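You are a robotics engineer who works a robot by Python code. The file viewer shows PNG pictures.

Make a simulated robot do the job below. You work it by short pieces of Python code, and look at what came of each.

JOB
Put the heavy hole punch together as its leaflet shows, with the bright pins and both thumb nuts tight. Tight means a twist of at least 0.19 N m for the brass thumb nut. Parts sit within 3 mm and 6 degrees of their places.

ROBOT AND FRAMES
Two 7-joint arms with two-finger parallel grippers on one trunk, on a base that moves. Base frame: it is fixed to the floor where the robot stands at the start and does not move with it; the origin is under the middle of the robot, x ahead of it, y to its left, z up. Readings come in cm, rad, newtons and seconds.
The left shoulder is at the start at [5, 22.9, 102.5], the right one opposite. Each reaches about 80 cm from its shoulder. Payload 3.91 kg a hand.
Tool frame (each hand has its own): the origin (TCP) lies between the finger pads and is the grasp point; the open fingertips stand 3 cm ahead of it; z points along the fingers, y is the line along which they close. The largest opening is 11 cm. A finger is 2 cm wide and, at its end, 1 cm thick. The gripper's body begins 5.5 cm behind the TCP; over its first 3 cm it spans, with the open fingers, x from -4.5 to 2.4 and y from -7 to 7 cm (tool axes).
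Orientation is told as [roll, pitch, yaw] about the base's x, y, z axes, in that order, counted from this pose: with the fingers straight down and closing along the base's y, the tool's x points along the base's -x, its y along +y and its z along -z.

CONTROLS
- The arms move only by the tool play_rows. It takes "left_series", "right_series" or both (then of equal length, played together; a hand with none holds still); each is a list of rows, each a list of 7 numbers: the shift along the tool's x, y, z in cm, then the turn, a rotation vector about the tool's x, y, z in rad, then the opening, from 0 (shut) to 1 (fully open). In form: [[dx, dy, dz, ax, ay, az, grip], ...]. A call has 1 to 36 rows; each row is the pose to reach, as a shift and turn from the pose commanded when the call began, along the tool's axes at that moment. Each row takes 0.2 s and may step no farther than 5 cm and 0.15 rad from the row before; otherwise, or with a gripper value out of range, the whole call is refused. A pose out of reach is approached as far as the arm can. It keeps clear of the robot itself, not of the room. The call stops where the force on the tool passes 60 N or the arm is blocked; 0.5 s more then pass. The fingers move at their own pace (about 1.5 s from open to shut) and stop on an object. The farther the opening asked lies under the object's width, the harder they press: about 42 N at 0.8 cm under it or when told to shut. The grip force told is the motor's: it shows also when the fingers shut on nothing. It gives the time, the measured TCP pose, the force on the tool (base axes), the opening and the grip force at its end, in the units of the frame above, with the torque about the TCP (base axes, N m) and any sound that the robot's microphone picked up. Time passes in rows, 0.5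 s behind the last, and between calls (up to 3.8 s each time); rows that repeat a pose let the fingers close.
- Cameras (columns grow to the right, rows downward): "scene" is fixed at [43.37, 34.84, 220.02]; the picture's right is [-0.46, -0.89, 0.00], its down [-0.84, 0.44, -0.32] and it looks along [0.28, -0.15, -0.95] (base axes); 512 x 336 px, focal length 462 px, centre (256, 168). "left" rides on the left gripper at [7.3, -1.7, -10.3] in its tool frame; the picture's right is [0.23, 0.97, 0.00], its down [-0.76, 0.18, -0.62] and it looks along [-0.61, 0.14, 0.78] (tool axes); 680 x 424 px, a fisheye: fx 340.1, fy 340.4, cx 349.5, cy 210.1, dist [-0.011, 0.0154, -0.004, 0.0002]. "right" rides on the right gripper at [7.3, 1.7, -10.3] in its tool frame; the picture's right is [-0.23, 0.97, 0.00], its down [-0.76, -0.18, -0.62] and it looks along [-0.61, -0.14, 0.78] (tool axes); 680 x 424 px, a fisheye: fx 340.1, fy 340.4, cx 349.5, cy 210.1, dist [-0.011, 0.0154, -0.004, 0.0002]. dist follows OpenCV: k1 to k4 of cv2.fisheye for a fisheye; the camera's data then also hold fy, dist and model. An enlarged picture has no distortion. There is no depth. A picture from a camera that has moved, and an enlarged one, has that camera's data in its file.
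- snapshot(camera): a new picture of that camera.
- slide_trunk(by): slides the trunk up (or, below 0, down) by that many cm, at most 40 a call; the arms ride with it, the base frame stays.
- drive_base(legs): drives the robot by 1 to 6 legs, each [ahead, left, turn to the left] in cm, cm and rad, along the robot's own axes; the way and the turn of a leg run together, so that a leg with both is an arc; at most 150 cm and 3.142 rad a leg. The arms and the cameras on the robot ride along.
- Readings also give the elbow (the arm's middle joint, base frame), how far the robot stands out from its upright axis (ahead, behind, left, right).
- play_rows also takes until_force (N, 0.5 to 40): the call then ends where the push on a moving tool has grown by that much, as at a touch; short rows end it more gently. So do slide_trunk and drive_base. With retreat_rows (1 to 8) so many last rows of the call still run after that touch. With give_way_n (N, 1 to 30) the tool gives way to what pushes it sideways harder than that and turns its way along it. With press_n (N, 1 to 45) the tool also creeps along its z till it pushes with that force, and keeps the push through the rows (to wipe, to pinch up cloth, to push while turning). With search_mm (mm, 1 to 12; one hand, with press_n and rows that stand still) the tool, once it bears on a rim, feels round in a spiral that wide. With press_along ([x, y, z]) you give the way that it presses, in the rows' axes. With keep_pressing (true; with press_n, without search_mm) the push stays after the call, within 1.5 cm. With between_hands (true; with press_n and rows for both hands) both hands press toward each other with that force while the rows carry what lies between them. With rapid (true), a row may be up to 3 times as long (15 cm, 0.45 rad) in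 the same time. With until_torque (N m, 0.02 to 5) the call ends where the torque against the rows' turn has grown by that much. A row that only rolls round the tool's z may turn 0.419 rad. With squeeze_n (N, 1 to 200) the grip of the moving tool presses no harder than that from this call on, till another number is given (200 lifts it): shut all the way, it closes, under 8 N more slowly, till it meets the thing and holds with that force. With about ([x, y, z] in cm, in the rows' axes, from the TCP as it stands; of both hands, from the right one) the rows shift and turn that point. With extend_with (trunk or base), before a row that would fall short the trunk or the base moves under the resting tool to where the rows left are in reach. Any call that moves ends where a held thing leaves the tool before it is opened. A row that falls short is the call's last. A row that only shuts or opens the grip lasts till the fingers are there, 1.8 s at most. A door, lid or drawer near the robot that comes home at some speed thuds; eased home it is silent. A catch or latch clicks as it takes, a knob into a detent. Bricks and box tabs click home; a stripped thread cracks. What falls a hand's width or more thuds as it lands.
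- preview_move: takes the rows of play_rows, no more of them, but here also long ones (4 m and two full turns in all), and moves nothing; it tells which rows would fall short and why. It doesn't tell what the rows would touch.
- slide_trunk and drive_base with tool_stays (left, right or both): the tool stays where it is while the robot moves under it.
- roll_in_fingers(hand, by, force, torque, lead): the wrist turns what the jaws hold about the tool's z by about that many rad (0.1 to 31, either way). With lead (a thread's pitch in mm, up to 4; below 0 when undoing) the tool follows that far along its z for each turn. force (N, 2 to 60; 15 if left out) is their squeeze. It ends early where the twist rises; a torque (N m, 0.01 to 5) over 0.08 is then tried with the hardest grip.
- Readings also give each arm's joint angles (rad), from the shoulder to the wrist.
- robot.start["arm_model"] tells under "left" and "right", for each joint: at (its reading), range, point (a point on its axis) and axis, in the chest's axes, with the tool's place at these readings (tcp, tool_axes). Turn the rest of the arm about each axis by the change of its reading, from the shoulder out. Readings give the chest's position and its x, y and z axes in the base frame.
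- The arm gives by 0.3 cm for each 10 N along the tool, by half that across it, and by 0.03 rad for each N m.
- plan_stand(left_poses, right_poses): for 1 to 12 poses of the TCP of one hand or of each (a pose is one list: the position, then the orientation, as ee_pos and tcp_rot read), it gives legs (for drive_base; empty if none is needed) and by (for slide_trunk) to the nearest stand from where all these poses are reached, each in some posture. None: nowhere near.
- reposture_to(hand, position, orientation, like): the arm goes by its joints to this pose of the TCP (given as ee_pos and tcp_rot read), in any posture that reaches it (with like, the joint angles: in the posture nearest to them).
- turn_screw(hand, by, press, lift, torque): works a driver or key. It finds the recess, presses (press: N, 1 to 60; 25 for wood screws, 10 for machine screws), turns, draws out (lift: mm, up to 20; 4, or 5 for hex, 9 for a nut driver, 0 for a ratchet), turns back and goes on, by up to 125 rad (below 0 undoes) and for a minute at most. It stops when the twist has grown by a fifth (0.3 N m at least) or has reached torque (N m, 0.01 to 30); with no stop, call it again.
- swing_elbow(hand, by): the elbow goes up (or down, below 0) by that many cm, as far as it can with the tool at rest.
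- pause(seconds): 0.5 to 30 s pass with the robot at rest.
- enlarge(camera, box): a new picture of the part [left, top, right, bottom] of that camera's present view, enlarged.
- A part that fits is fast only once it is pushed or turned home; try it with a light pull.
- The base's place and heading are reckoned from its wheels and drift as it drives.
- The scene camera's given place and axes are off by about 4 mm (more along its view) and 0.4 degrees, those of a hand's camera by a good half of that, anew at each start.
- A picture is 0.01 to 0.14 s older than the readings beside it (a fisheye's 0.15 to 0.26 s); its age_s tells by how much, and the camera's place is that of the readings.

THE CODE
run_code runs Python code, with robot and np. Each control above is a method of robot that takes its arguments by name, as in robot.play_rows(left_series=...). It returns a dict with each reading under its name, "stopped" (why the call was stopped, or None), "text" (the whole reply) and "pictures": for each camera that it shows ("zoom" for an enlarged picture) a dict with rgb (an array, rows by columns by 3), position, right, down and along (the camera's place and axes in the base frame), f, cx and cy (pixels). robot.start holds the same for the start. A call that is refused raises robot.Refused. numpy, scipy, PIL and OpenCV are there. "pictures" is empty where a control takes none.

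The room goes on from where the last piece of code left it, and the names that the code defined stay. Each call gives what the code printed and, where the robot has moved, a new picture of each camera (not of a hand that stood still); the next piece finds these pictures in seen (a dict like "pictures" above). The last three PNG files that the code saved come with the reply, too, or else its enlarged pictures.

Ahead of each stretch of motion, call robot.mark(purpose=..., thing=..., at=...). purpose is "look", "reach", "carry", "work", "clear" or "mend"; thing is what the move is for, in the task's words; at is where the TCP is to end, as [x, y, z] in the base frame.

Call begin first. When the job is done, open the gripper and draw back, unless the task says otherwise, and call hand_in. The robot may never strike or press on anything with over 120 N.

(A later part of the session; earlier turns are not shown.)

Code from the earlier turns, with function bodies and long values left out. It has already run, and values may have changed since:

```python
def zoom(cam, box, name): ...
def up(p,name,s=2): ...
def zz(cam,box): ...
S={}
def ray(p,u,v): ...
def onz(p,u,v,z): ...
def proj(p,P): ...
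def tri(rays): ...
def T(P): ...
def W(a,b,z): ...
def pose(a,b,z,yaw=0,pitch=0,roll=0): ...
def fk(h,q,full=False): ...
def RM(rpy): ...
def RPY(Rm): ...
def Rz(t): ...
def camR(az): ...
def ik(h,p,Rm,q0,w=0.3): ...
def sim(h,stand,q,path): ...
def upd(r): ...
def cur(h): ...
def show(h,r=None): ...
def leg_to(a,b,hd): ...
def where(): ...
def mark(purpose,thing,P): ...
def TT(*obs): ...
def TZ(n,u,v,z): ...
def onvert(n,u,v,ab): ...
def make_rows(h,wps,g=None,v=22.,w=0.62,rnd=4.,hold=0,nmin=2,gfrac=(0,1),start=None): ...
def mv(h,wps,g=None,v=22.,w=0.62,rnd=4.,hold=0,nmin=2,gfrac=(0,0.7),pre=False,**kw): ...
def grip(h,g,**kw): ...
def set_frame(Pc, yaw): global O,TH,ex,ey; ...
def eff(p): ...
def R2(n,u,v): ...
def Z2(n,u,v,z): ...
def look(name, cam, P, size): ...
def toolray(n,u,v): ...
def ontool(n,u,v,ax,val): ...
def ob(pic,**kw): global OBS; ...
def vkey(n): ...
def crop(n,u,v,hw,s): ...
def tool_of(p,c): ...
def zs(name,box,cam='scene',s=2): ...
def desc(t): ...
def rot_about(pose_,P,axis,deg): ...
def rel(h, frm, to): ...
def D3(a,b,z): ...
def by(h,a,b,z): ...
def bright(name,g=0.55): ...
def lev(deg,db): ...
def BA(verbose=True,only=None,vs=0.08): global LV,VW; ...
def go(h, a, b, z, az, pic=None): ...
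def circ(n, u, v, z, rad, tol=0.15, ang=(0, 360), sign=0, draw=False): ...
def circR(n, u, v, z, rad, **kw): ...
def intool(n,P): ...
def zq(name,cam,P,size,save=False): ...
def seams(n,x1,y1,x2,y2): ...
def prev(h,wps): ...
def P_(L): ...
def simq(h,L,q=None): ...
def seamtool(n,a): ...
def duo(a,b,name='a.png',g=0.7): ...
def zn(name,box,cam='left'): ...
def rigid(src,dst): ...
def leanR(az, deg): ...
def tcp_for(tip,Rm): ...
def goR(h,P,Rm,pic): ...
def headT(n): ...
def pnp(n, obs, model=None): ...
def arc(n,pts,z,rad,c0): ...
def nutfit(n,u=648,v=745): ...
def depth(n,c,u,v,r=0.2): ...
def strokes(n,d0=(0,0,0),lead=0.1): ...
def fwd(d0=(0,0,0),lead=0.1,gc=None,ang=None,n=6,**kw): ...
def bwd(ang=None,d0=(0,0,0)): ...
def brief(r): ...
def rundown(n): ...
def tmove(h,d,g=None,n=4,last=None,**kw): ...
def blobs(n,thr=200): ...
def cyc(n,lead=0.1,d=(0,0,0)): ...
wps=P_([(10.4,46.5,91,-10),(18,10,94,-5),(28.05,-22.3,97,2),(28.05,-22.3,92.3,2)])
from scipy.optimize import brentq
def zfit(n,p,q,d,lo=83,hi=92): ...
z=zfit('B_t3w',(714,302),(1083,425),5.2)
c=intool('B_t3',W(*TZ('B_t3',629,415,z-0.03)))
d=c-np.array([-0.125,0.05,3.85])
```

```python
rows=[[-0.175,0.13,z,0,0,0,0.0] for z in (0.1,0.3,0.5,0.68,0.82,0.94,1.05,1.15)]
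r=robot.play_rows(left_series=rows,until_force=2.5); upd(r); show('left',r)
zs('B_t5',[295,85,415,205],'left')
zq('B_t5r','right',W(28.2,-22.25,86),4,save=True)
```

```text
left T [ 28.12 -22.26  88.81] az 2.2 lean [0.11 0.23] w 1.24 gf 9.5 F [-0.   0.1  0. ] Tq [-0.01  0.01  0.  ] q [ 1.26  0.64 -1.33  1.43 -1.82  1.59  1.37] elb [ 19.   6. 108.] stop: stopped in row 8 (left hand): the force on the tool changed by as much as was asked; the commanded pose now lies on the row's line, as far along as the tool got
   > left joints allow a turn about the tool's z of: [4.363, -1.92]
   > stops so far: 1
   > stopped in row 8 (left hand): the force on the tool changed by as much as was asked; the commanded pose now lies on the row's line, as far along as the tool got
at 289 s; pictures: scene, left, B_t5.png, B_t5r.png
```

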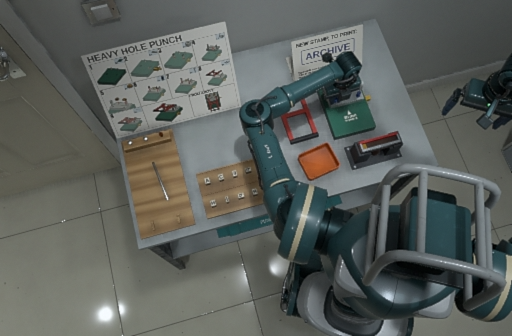

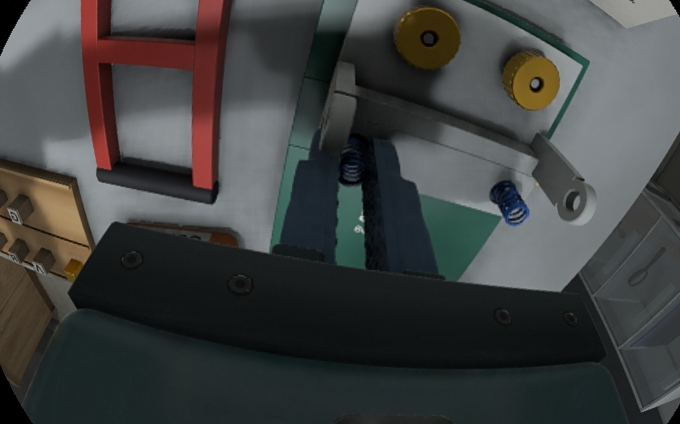

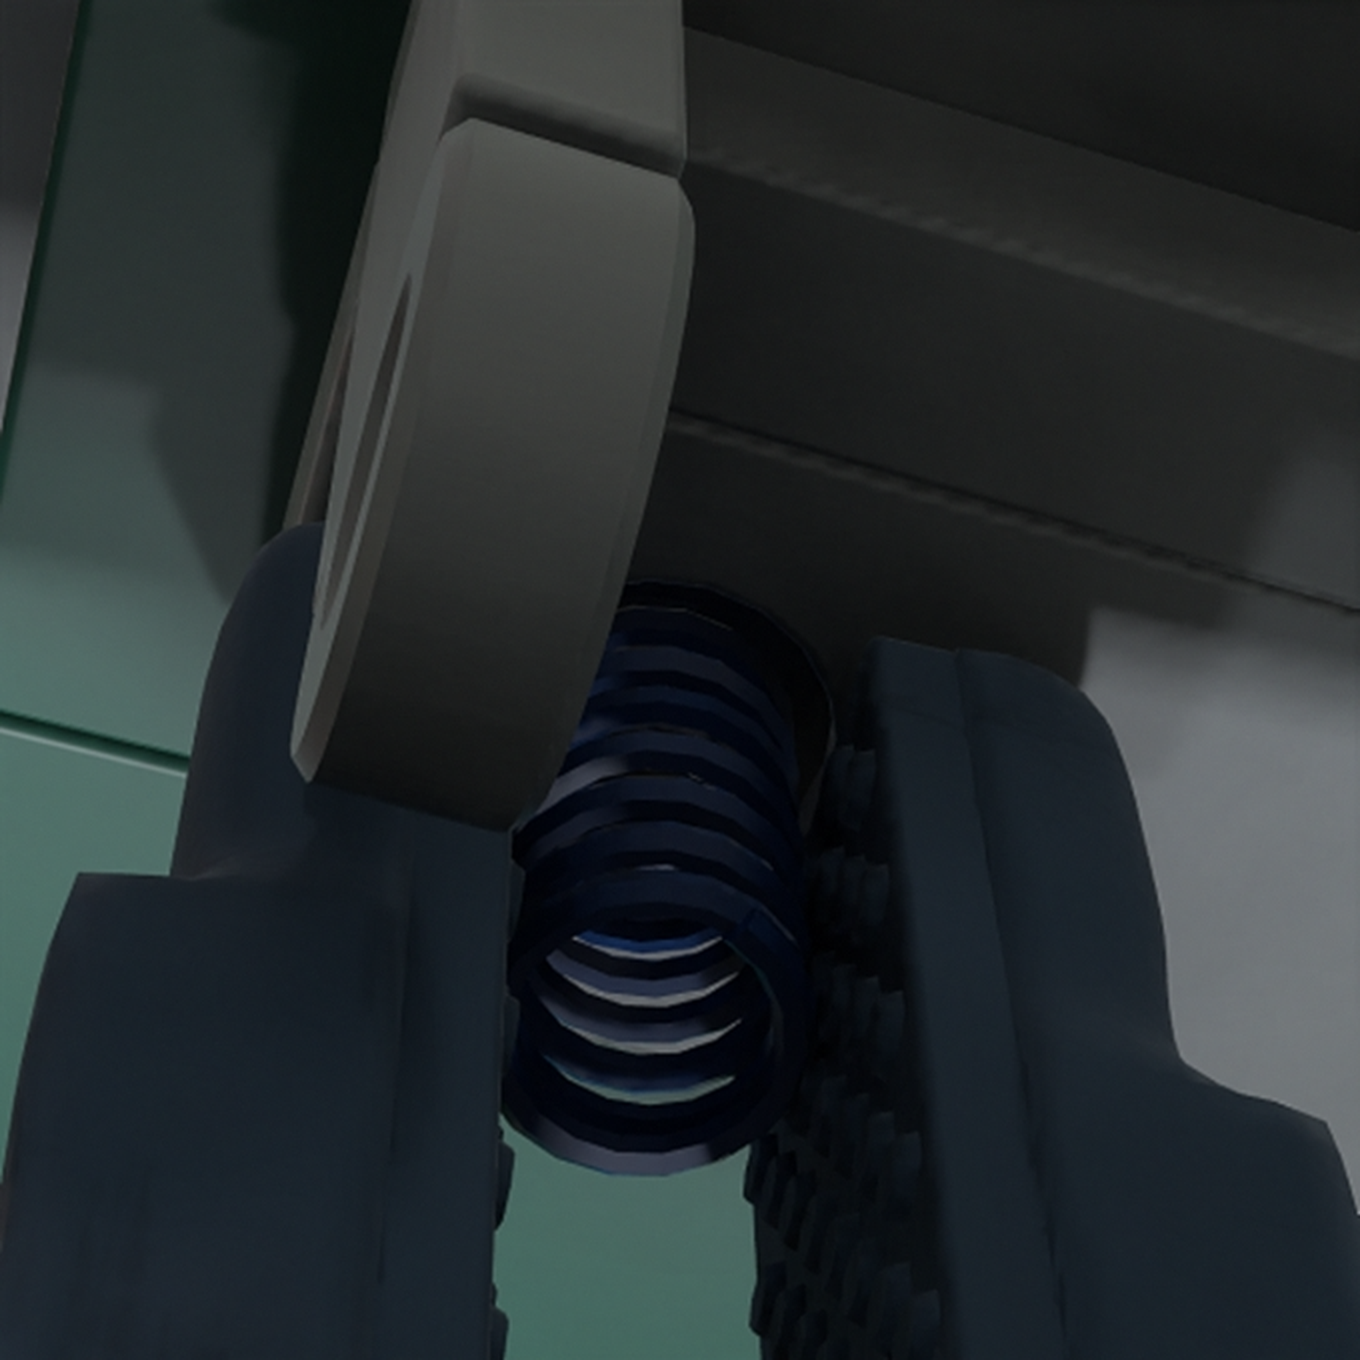

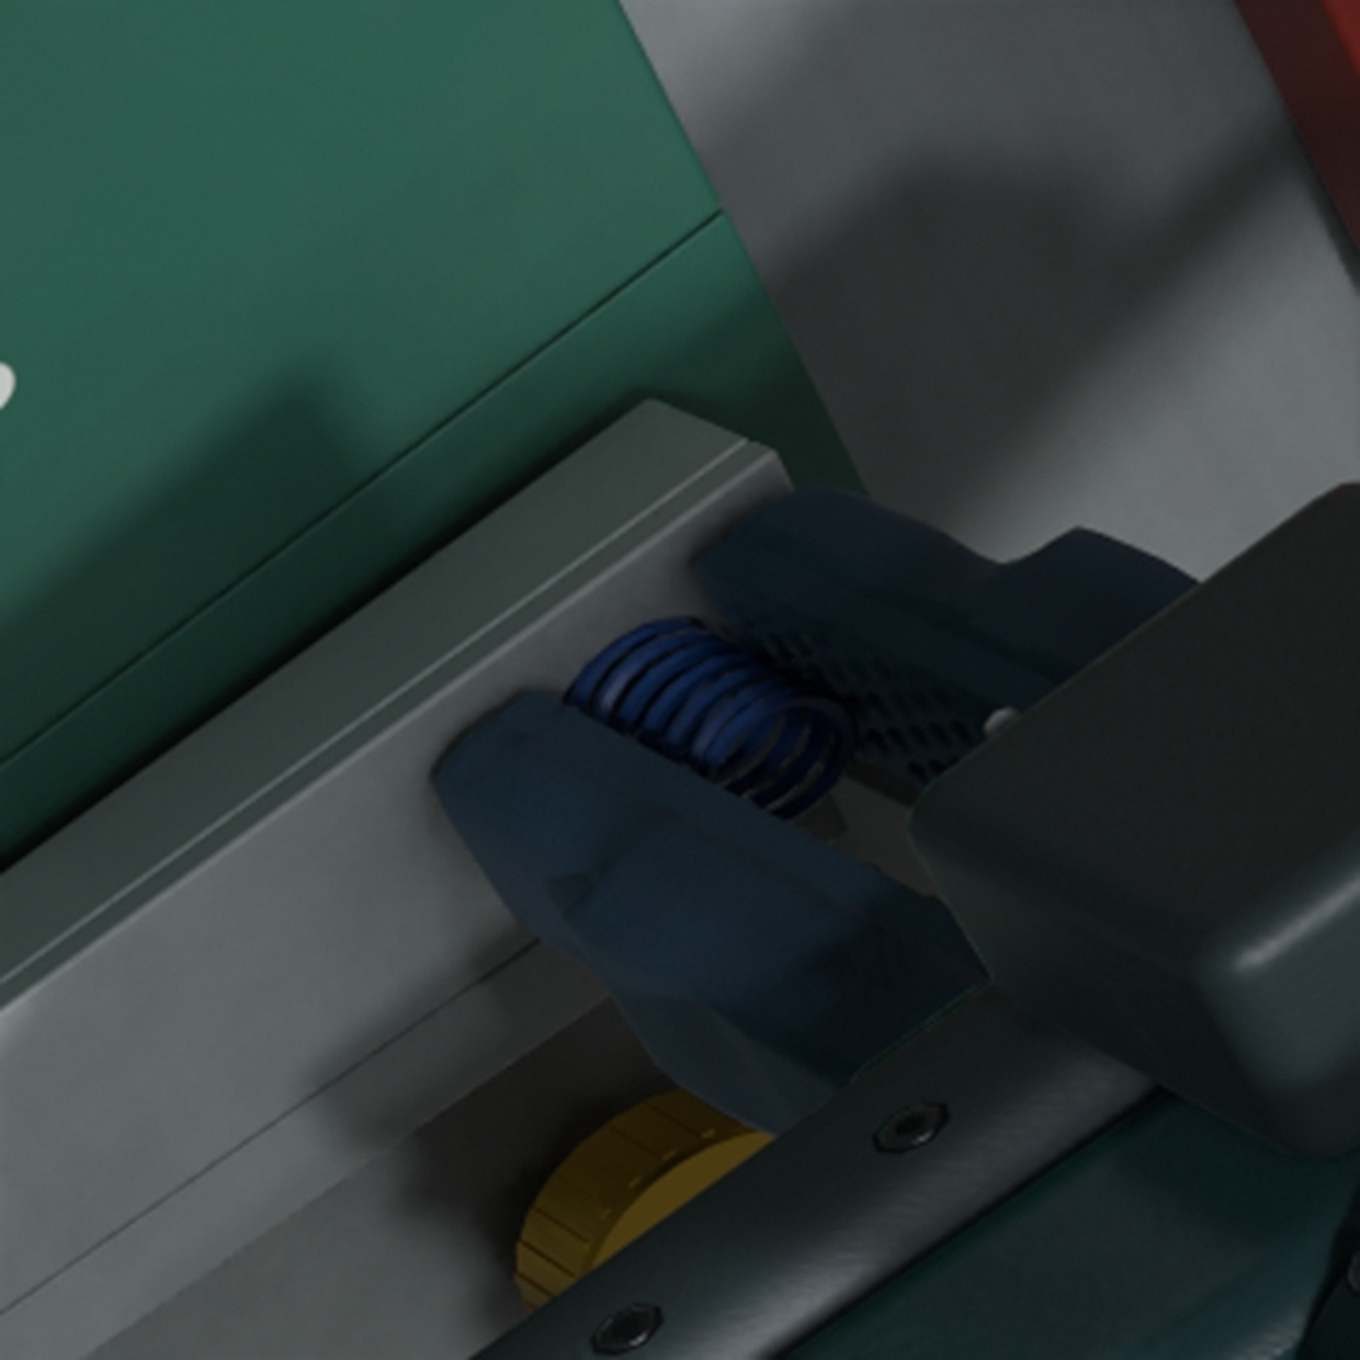

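```python
mark('clear','second spring',W(28.1,-22.25,96))
grip('left',2.2)
zn('B_t6',[295,85,415,205],'left')
a,b,z=T(cur('left')[0])
L=[(a,b,97.5,2.2),(27,10,95,-3),(32.0,39.1,94.5,-8),(32.0,39.1,90.6,-8)]
simq('left',L)
wps=P_(L)
if prev('left',wps):
    mark('reach','first bright pin',W(32.07,39.08,87.3))
    mv('left',wps,g=3.0,rnd=2.5,gfrac=(0.3,0.7),hold=1)
    zs('B_p1',[295,75,415,195],'left')
    zs('B_p1w',[200,20,500,220],'left')
    zq('B_p1r','right',W(28.2,-26.2,86),8,save=True)
```

```text
left T [ 28.13 -22.25  88.81] az 2.2 lean [0.11 0.23] w 2.24 gf 0.1 F [ 0.2 -0.4  0.6] Tq [ 0.01  0.   -0.02] q [ 1.26  0.64 -1.33  1.43 -1.82  1.59  1.37] elb [ 19.   6. 108.] stop: None
   > left joints allow a turn about the tool's z of: [4.363, -1.92]
   > stops so far: 1
(np.float64(28.125916906682257), np.float64(-22.246390902386263), 97.5, 2.2) [ 1.4   0.65 -1.27  1.46 -1.73  1.75  1.39] err 0.00 elbow [ 20.   6. 111.] d 48.1
(27, 10, 95, -3) [ 1.21  1.63 -1.26  1.92 -1.57  1.52  0.81] err 0.00 elbow [  6.  32. 116.] d 38.3
(32.0, 39.1, 94.5, -8) [ 1.2   1.76 -1.38  1.07 -1.42  1.45 -0.26] err 0.00 elbow [  3.  33. 117.] d 54.6
(32.0, 39.1, 90.6, -8) [ 1.17  1.74 -1.49  1.05 -1.35  1.33 -0.28] err 0.00 elbow [  3.  33. 116.] d 54.8
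every row is in reach
left T [32.11 39.22 90.44] az -8.2 lean [-0.17  0.02] w 2.8 gf 0.0 F [ 0.3 -0.2  0.3] Tq [-0.01 -0.01  0.02] q [ 1.07  1.72 -1.43  1.03 -1.32  1.31 -0.29] elb [  4.  33. 117.] stop: None
   > left joints allow a turn about the tool's z of: [2.618, -3.316]
   > stops so far: 1
at 294 s; pictures: scene, left, B_p1.png, B_p1w.png, B_p1r.png
```

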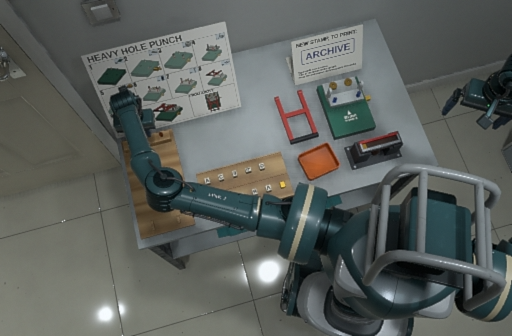

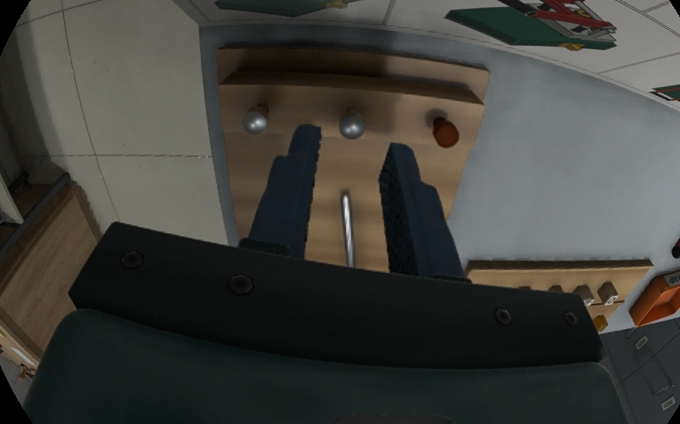

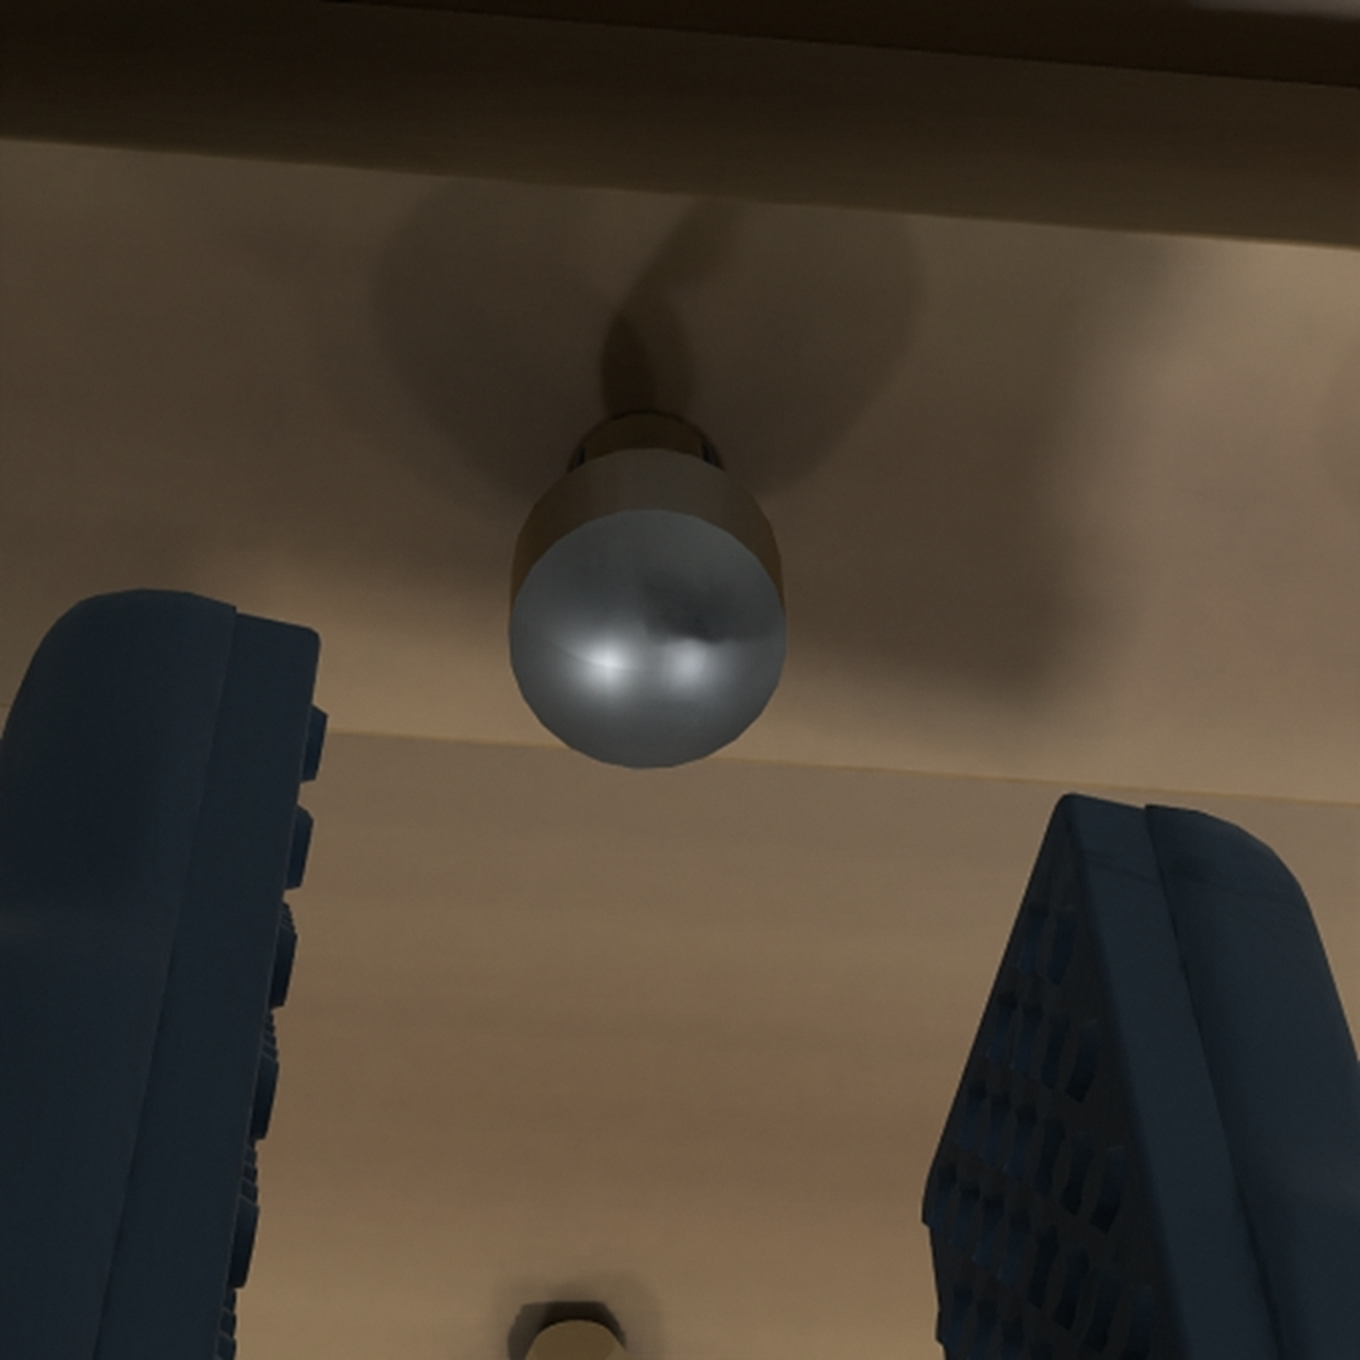

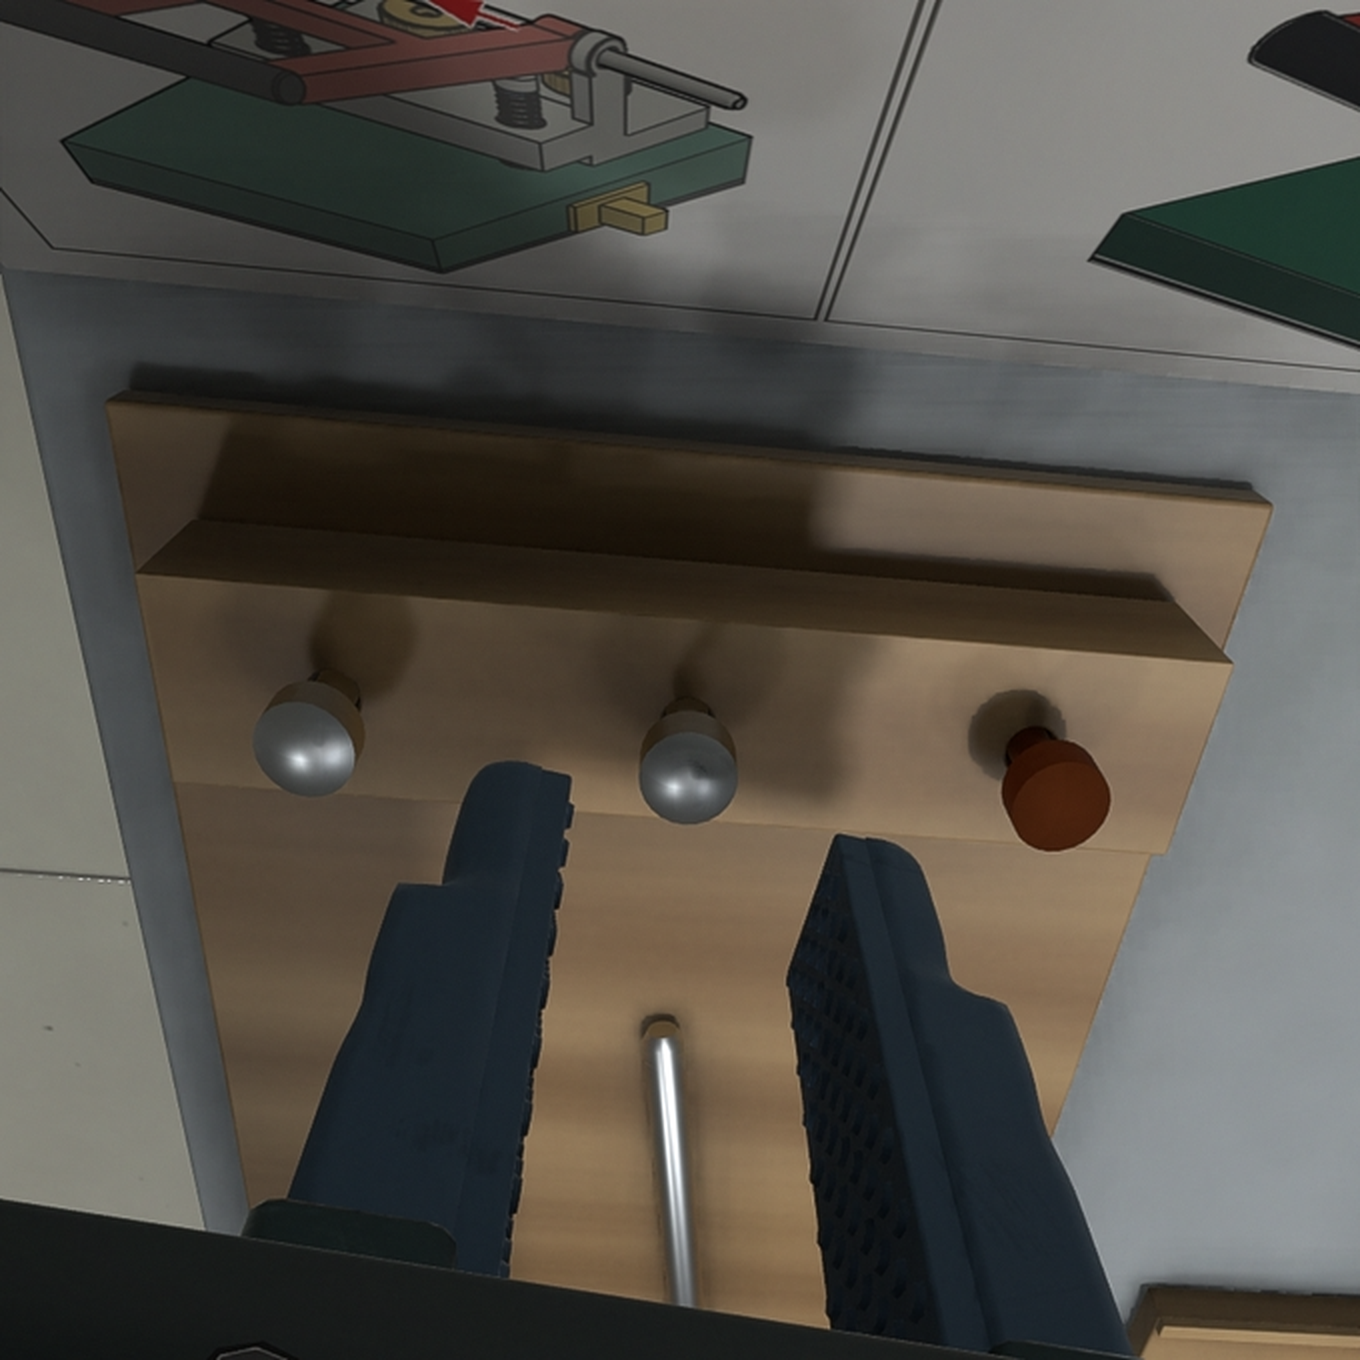

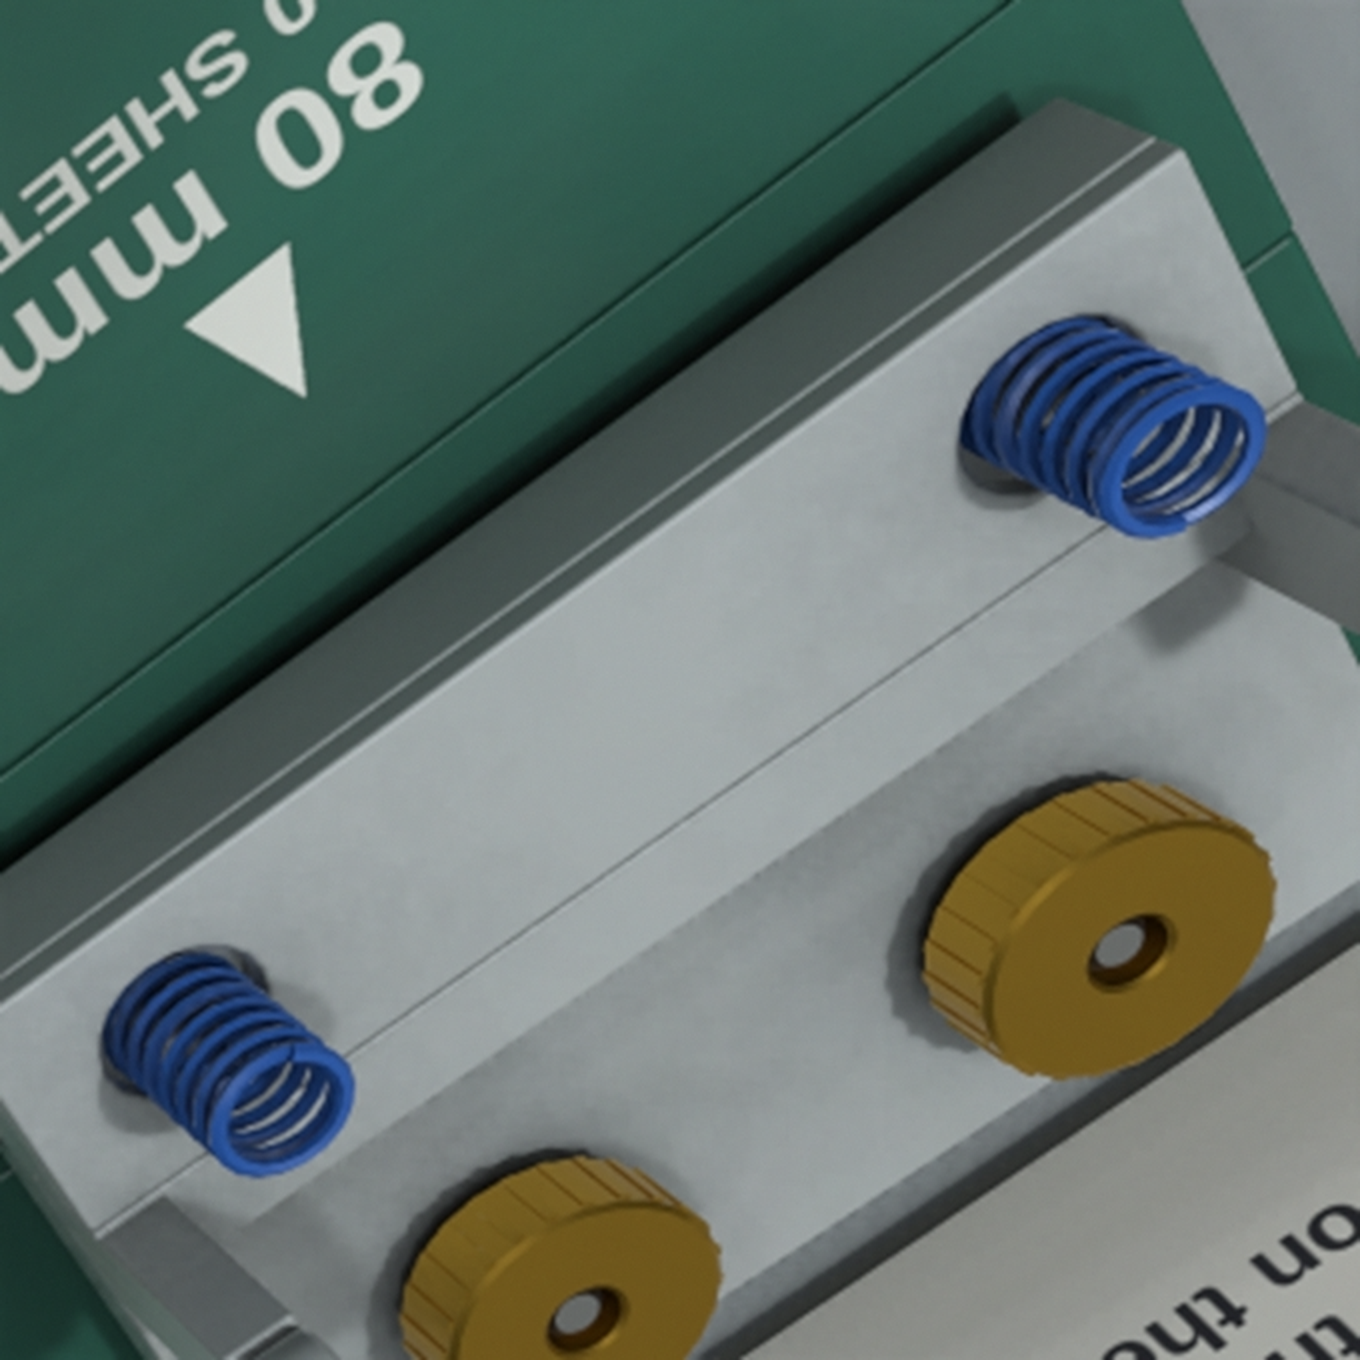

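```python
z=zfit('B_p1w',(305,747),(1056,804),10.0); print(z, T(S['B_p1']['tool'][0]))
for zz in (z,85.0,85.3):
    c=W(*TZ('B_p1',648,636,zz)); print(T(c),intool('B_p1',c),np.linalg.norm(TZ('B_p1',510,636,zz)-TZ('B_p1',787,636,zz)))
e=intool('B_p1',W(*TZ('B_p1',648,509,z))); print(e, ontool('B_p1',647,449,0,e[0]))
print(TZ('B_p1',645,410,83.2),TZ('B_p1w',305,747,z),TZ('B_p1w',661,1035,80.9),TZ('B_p1w',683,1305,80.9))
```

```text
84.76174832391195 [32.263 39.196 90.668]
[32.163 39.138 84.762] [-0.084  0.069  5.906] 1.3080330003013072
[32.274 39.149 85.   ] [0.023 0.042 5.668] 1.2882379406768418
[32.412 39.163 85.3  ] [0.158 0.009 5.368] 1.2633125425229037
[ 0.526 -0.077  5.906] [ 0.526 -0.079  6.611]
[32.64  39.188 83.2  ] [32.158 44.172 84.762] [25.069 39.009 80.9  ] [17.46  37.923 80.9  ]
at 294 s; pictures: none, as the robot has not moved
```

```python
tmove('left',(-0.1,0.03,3.8),g=2.4,n=5,last=0,squeeze_n=18)
zs('B_p2',[295,85,415,205],'left')
```

```text
left T [32.15 39.06 86.53] az -8.2 lean [-0.06  0.01] w 1.21 gf 16.2 F [ 0.4  0.4 -0.1] Tq [-0.01 -0.01  0.  ] q [ 1.02  1.68 -1.52  1.   -1.24  1.19 -0.32] elb [  5.  32. 116.] stop: None
   > left joints allow a turn about the tool's z of: [2.618, -3.316]
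   > stops so far: 1
Traceback (most recent call last):
  File "code131", line 3, in <module>
    zs('B_p2',[295,85,415,205],'left')
    ~~^^^^^^^^^^^^^^^^^^^^^^^^^^^^^^^^
  File "code29", line 13, in zs
    p=zz(cam,box)
TypeError: 'float' object is not callable
at 296 s; pictures: scene, left
```

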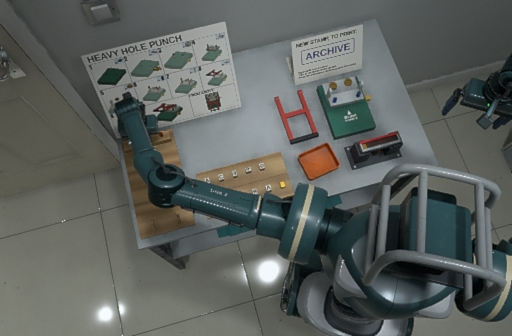

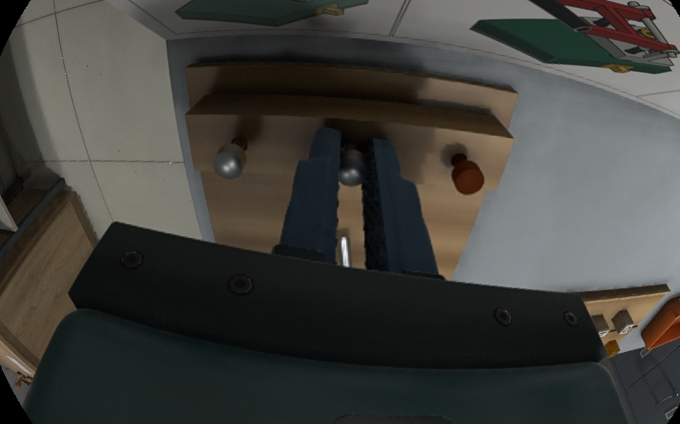

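```python
import dis,types,gc
old=[o for o in gc.get_objects() if isinstance(o,types.FunctionType) and o.__name__=='zz']
print(old)
dis.dis(zs)
fn={k:v for k,v in globals().items() if isinstance(v,types.FunctionType) and v.__code__.co_filename.startswith('code')}
def gl(co):
    s={i.argval for i in dis.get_instructions(co) if i.opname=='LOAD_GLOBAL'}
    for c_ in co.co_consts:
        if isinstance(c_,types.CodeType): s|=gl(c_)
    return s
USED=set().union(*[gl(v.__code__) for v in fn.values()])
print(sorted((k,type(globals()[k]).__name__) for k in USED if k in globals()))
print([k for k,v in fn.items() if 'zz' in gl(v.__code__)])
print(sorted(fn))
```

```text
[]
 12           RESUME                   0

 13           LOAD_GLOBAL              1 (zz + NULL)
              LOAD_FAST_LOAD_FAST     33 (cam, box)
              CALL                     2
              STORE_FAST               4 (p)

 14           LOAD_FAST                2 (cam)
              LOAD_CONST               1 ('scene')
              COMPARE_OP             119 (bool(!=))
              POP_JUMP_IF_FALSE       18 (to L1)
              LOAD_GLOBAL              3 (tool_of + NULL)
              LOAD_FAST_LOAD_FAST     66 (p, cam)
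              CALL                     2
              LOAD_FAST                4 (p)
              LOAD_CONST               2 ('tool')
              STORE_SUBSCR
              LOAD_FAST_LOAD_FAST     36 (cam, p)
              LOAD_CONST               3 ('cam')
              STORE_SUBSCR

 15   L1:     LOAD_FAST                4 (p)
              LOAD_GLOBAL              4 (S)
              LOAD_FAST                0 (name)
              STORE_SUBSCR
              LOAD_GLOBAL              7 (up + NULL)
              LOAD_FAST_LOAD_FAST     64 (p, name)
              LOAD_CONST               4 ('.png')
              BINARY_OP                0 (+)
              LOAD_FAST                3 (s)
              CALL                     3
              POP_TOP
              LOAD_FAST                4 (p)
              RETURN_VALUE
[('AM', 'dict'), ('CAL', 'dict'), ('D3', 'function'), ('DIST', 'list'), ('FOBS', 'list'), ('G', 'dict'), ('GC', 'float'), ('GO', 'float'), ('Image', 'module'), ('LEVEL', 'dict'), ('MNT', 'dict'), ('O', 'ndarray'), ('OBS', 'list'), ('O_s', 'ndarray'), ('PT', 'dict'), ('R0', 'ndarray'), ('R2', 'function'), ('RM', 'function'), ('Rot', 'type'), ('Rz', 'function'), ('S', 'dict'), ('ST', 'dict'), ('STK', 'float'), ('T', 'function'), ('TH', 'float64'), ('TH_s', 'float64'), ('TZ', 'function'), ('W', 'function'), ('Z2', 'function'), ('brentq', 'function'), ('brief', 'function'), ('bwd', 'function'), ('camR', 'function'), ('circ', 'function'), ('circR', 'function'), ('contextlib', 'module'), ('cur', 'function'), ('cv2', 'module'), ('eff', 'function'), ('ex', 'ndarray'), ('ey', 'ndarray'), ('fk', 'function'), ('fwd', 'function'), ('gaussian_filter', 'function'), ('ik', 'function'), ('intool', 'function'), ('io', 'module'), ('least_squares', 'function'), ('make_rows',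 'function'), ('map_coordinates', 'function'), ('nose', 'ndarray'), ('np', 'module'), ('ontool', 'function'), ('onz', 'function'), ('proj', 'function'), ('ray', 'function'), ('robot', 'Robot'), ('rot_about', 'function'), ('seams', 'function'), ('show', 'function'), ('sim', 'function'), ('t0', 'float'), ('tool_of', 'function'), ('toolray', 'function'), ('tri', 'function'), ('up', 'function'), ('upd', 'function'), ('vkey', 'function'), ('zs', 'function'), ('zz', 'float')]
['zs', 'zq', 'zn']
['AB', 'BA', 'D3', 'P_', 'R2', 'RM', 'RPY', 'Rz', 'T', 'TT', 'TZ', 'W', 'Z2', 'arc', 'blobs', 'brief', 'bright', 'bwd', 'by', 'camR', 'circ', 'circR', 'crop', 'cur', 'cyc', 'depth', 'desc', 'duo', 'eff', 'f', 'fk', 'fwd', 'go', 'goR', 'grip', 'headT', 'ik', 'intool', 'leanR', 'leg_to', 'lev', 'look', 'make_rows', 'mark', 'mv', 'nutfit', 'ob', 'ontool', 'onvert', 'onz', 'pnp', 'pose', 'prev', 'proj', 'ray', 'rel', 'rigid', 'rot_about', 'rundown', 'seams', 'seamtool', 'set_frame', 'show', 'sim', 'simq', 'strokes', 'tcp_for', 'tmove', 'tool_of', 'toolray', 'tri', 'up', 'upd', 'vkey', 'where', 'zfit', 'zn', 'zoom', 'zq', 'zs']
at 296 s; pictures: none, as the robot has not moved
```

```python
def zz(cam,box):
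    return robot.enlarge(camera=cam,box=[int(round(v)) for v in box])['pictures']['zoom']
print([k for k,v in fn.items() if 't0' in gl(v.__code__)])
zs('B_p2',[295,85,415,205],'left')
print({k:v for k,v in S['B_p2'].items() if k!='rgb'}); print({k:v for k,v in S['B_t5'].items() if k!='rgb'})
```

```text
['lev']
{'position': array([116.96,  37.12,  97.03]), 'right': array([-0.151, -0.989, -0.001]), 'down': array([-0.773,  0.117,  0.623]), 'along': array([-0.616,  0.095, -0.782]), 'f': 1809.8, 'cx': 308.3, 'cy': 707.3, 'age_s': 0.215, 'tool': (array([109.556,  38.269,  86.728]), array([[ 0.928, -0.372,  0.   ],
       [-0.372, -0.928,  0.001],
       [ 0.   , -0.001, -1.   ]])), 'cam': 'left'}
{'position': array([ 98.8 , -20.05,  99.23]), 'right': array([ 0.031, -1.   , -0.004]), 'down': array([-0.783, -0.027,  0.621]), 'along': array([-0.621, -0.016, -0.783]), 'f': 1809.8, 'cx': 308.3, 'cy': 707.3, 'age_s': 0.222, 'tool': (array([ 91.334, -20.235,  88.91 ]), array([[ 0.98 , -0.197,  0.003],
       [-0.197, -0.98 ,  0.004],
       [ 0.002, -0.005, -1.   ]])), 'cam': 'left'}
at 296 s; pictures: B_p2.png
```

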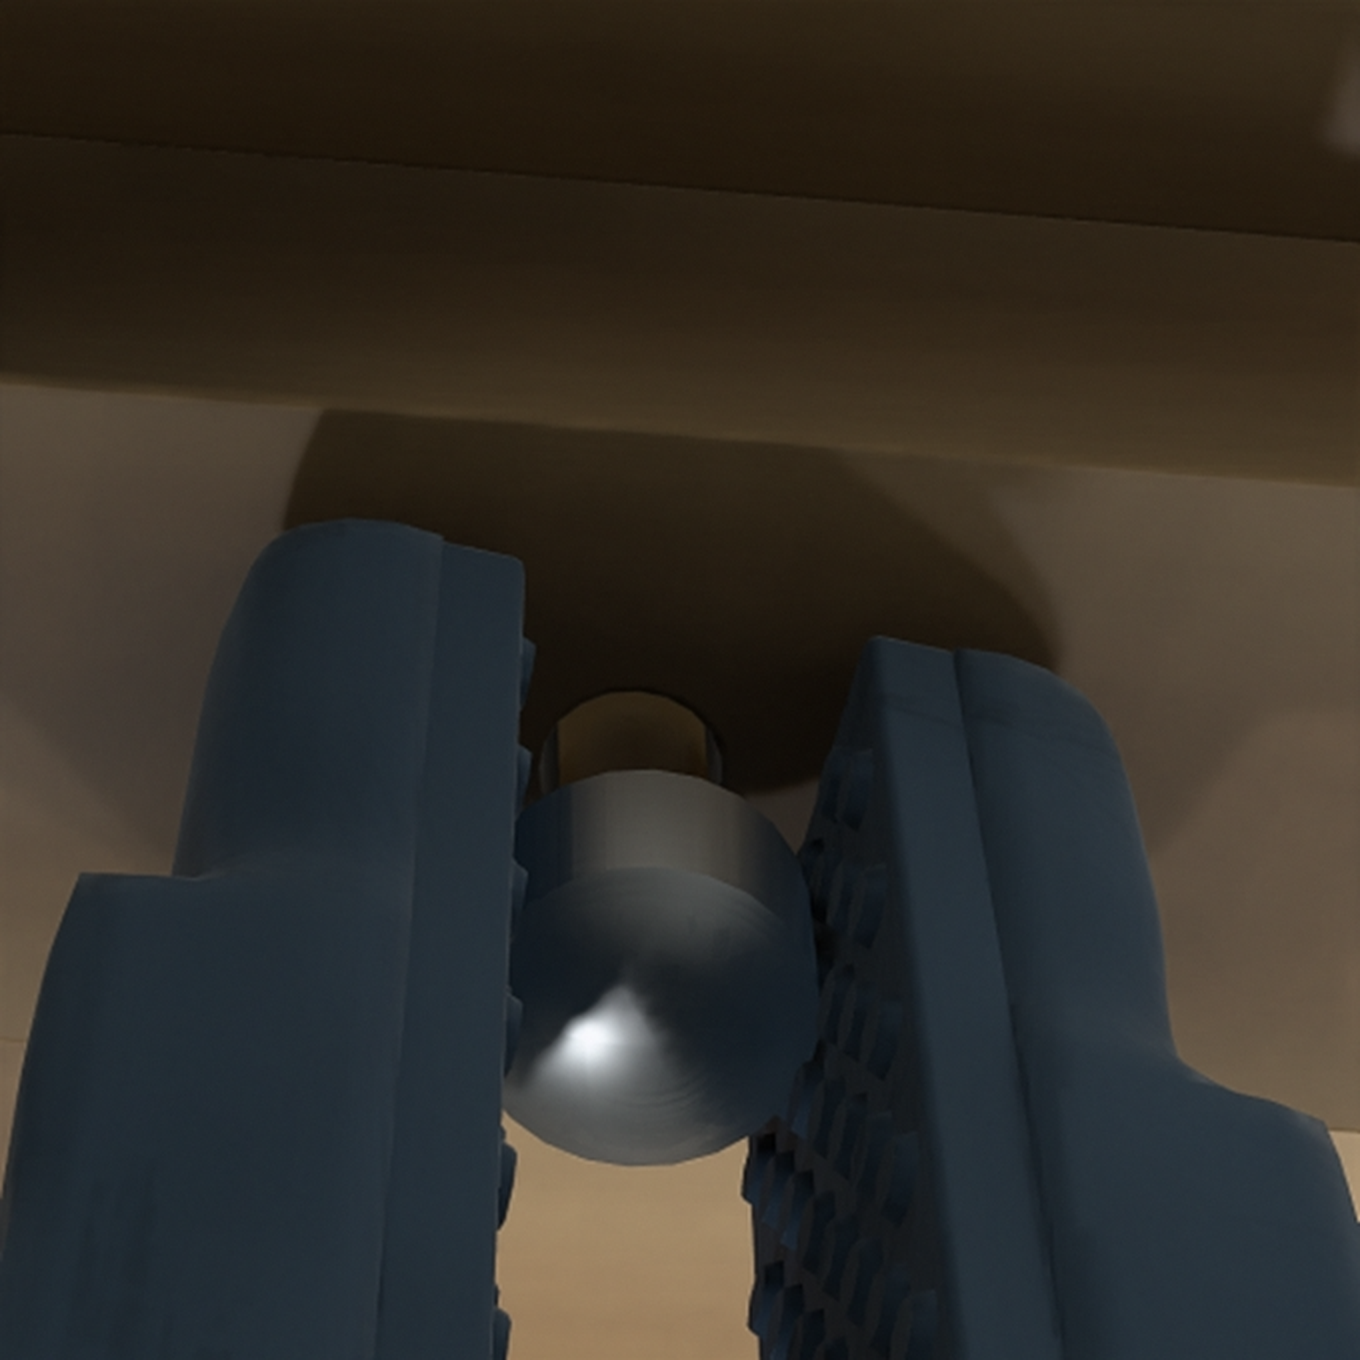

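```python
a,b,z=T(cur('left')[0])
mark('carry','first bright pin',W(28.2,-30.25,90.5))
tmove('left',(0,0,-3.4),n=6)
zn('B_p3',[295,85,415,205],'left')
a,b,z=T(cur('left')[0])
wps=P_([(a,b,95,-8),(27,10,97,-8),(28.15,-30.25,99.5,-8),(28.15,-30.25,95.8,-8)])
if prev('left',wps):
    mv('left',wps,rnd=2.5,hold=1)
    zs('B_p4',[295,75,415,195],'left')
    zs('B_p4w',[190,0,510,240],'left')
    zq('B_p4r','right',W(28.2,-30.25,89.5),5,save=True)
```

```text
left T [32.09 38.97 90.12] az -8.2 lean [-0.06  0.01] w 1.21 gf 16.3 F [-0.3 -0.1  1.1] Tq [0.01 0.02 0.  ] q [ 1.04  1.72 -1.42  1.03 -1.31  1.29 -0.29] elb [  4.  33. 117.] stop: None
   > left joints allow a turn about the tool's z of: [2.618, -3.316]
   > stops so far: 1
every row is in reach
left T [ 28.11 -30.3   95.8 ] az -7.8 lean [-0.08 -0.16] w 1.21 gf 16.1 F [ 0.1  0.2 -0.8] Tq [-0.    0.01 -0.02] q [ 1.41  0.38 -1.28  1.16 -1.8   1.71  1.17] elb [ 19.  -2. 111.] stop: None
   > left joints allow a turn about the tool's z of: [4.189, -1.92]
   > stops so far: 1
at 302 s; pictures: scene, left, B_p4.png, B_p4w.png, B_p4r.png
```

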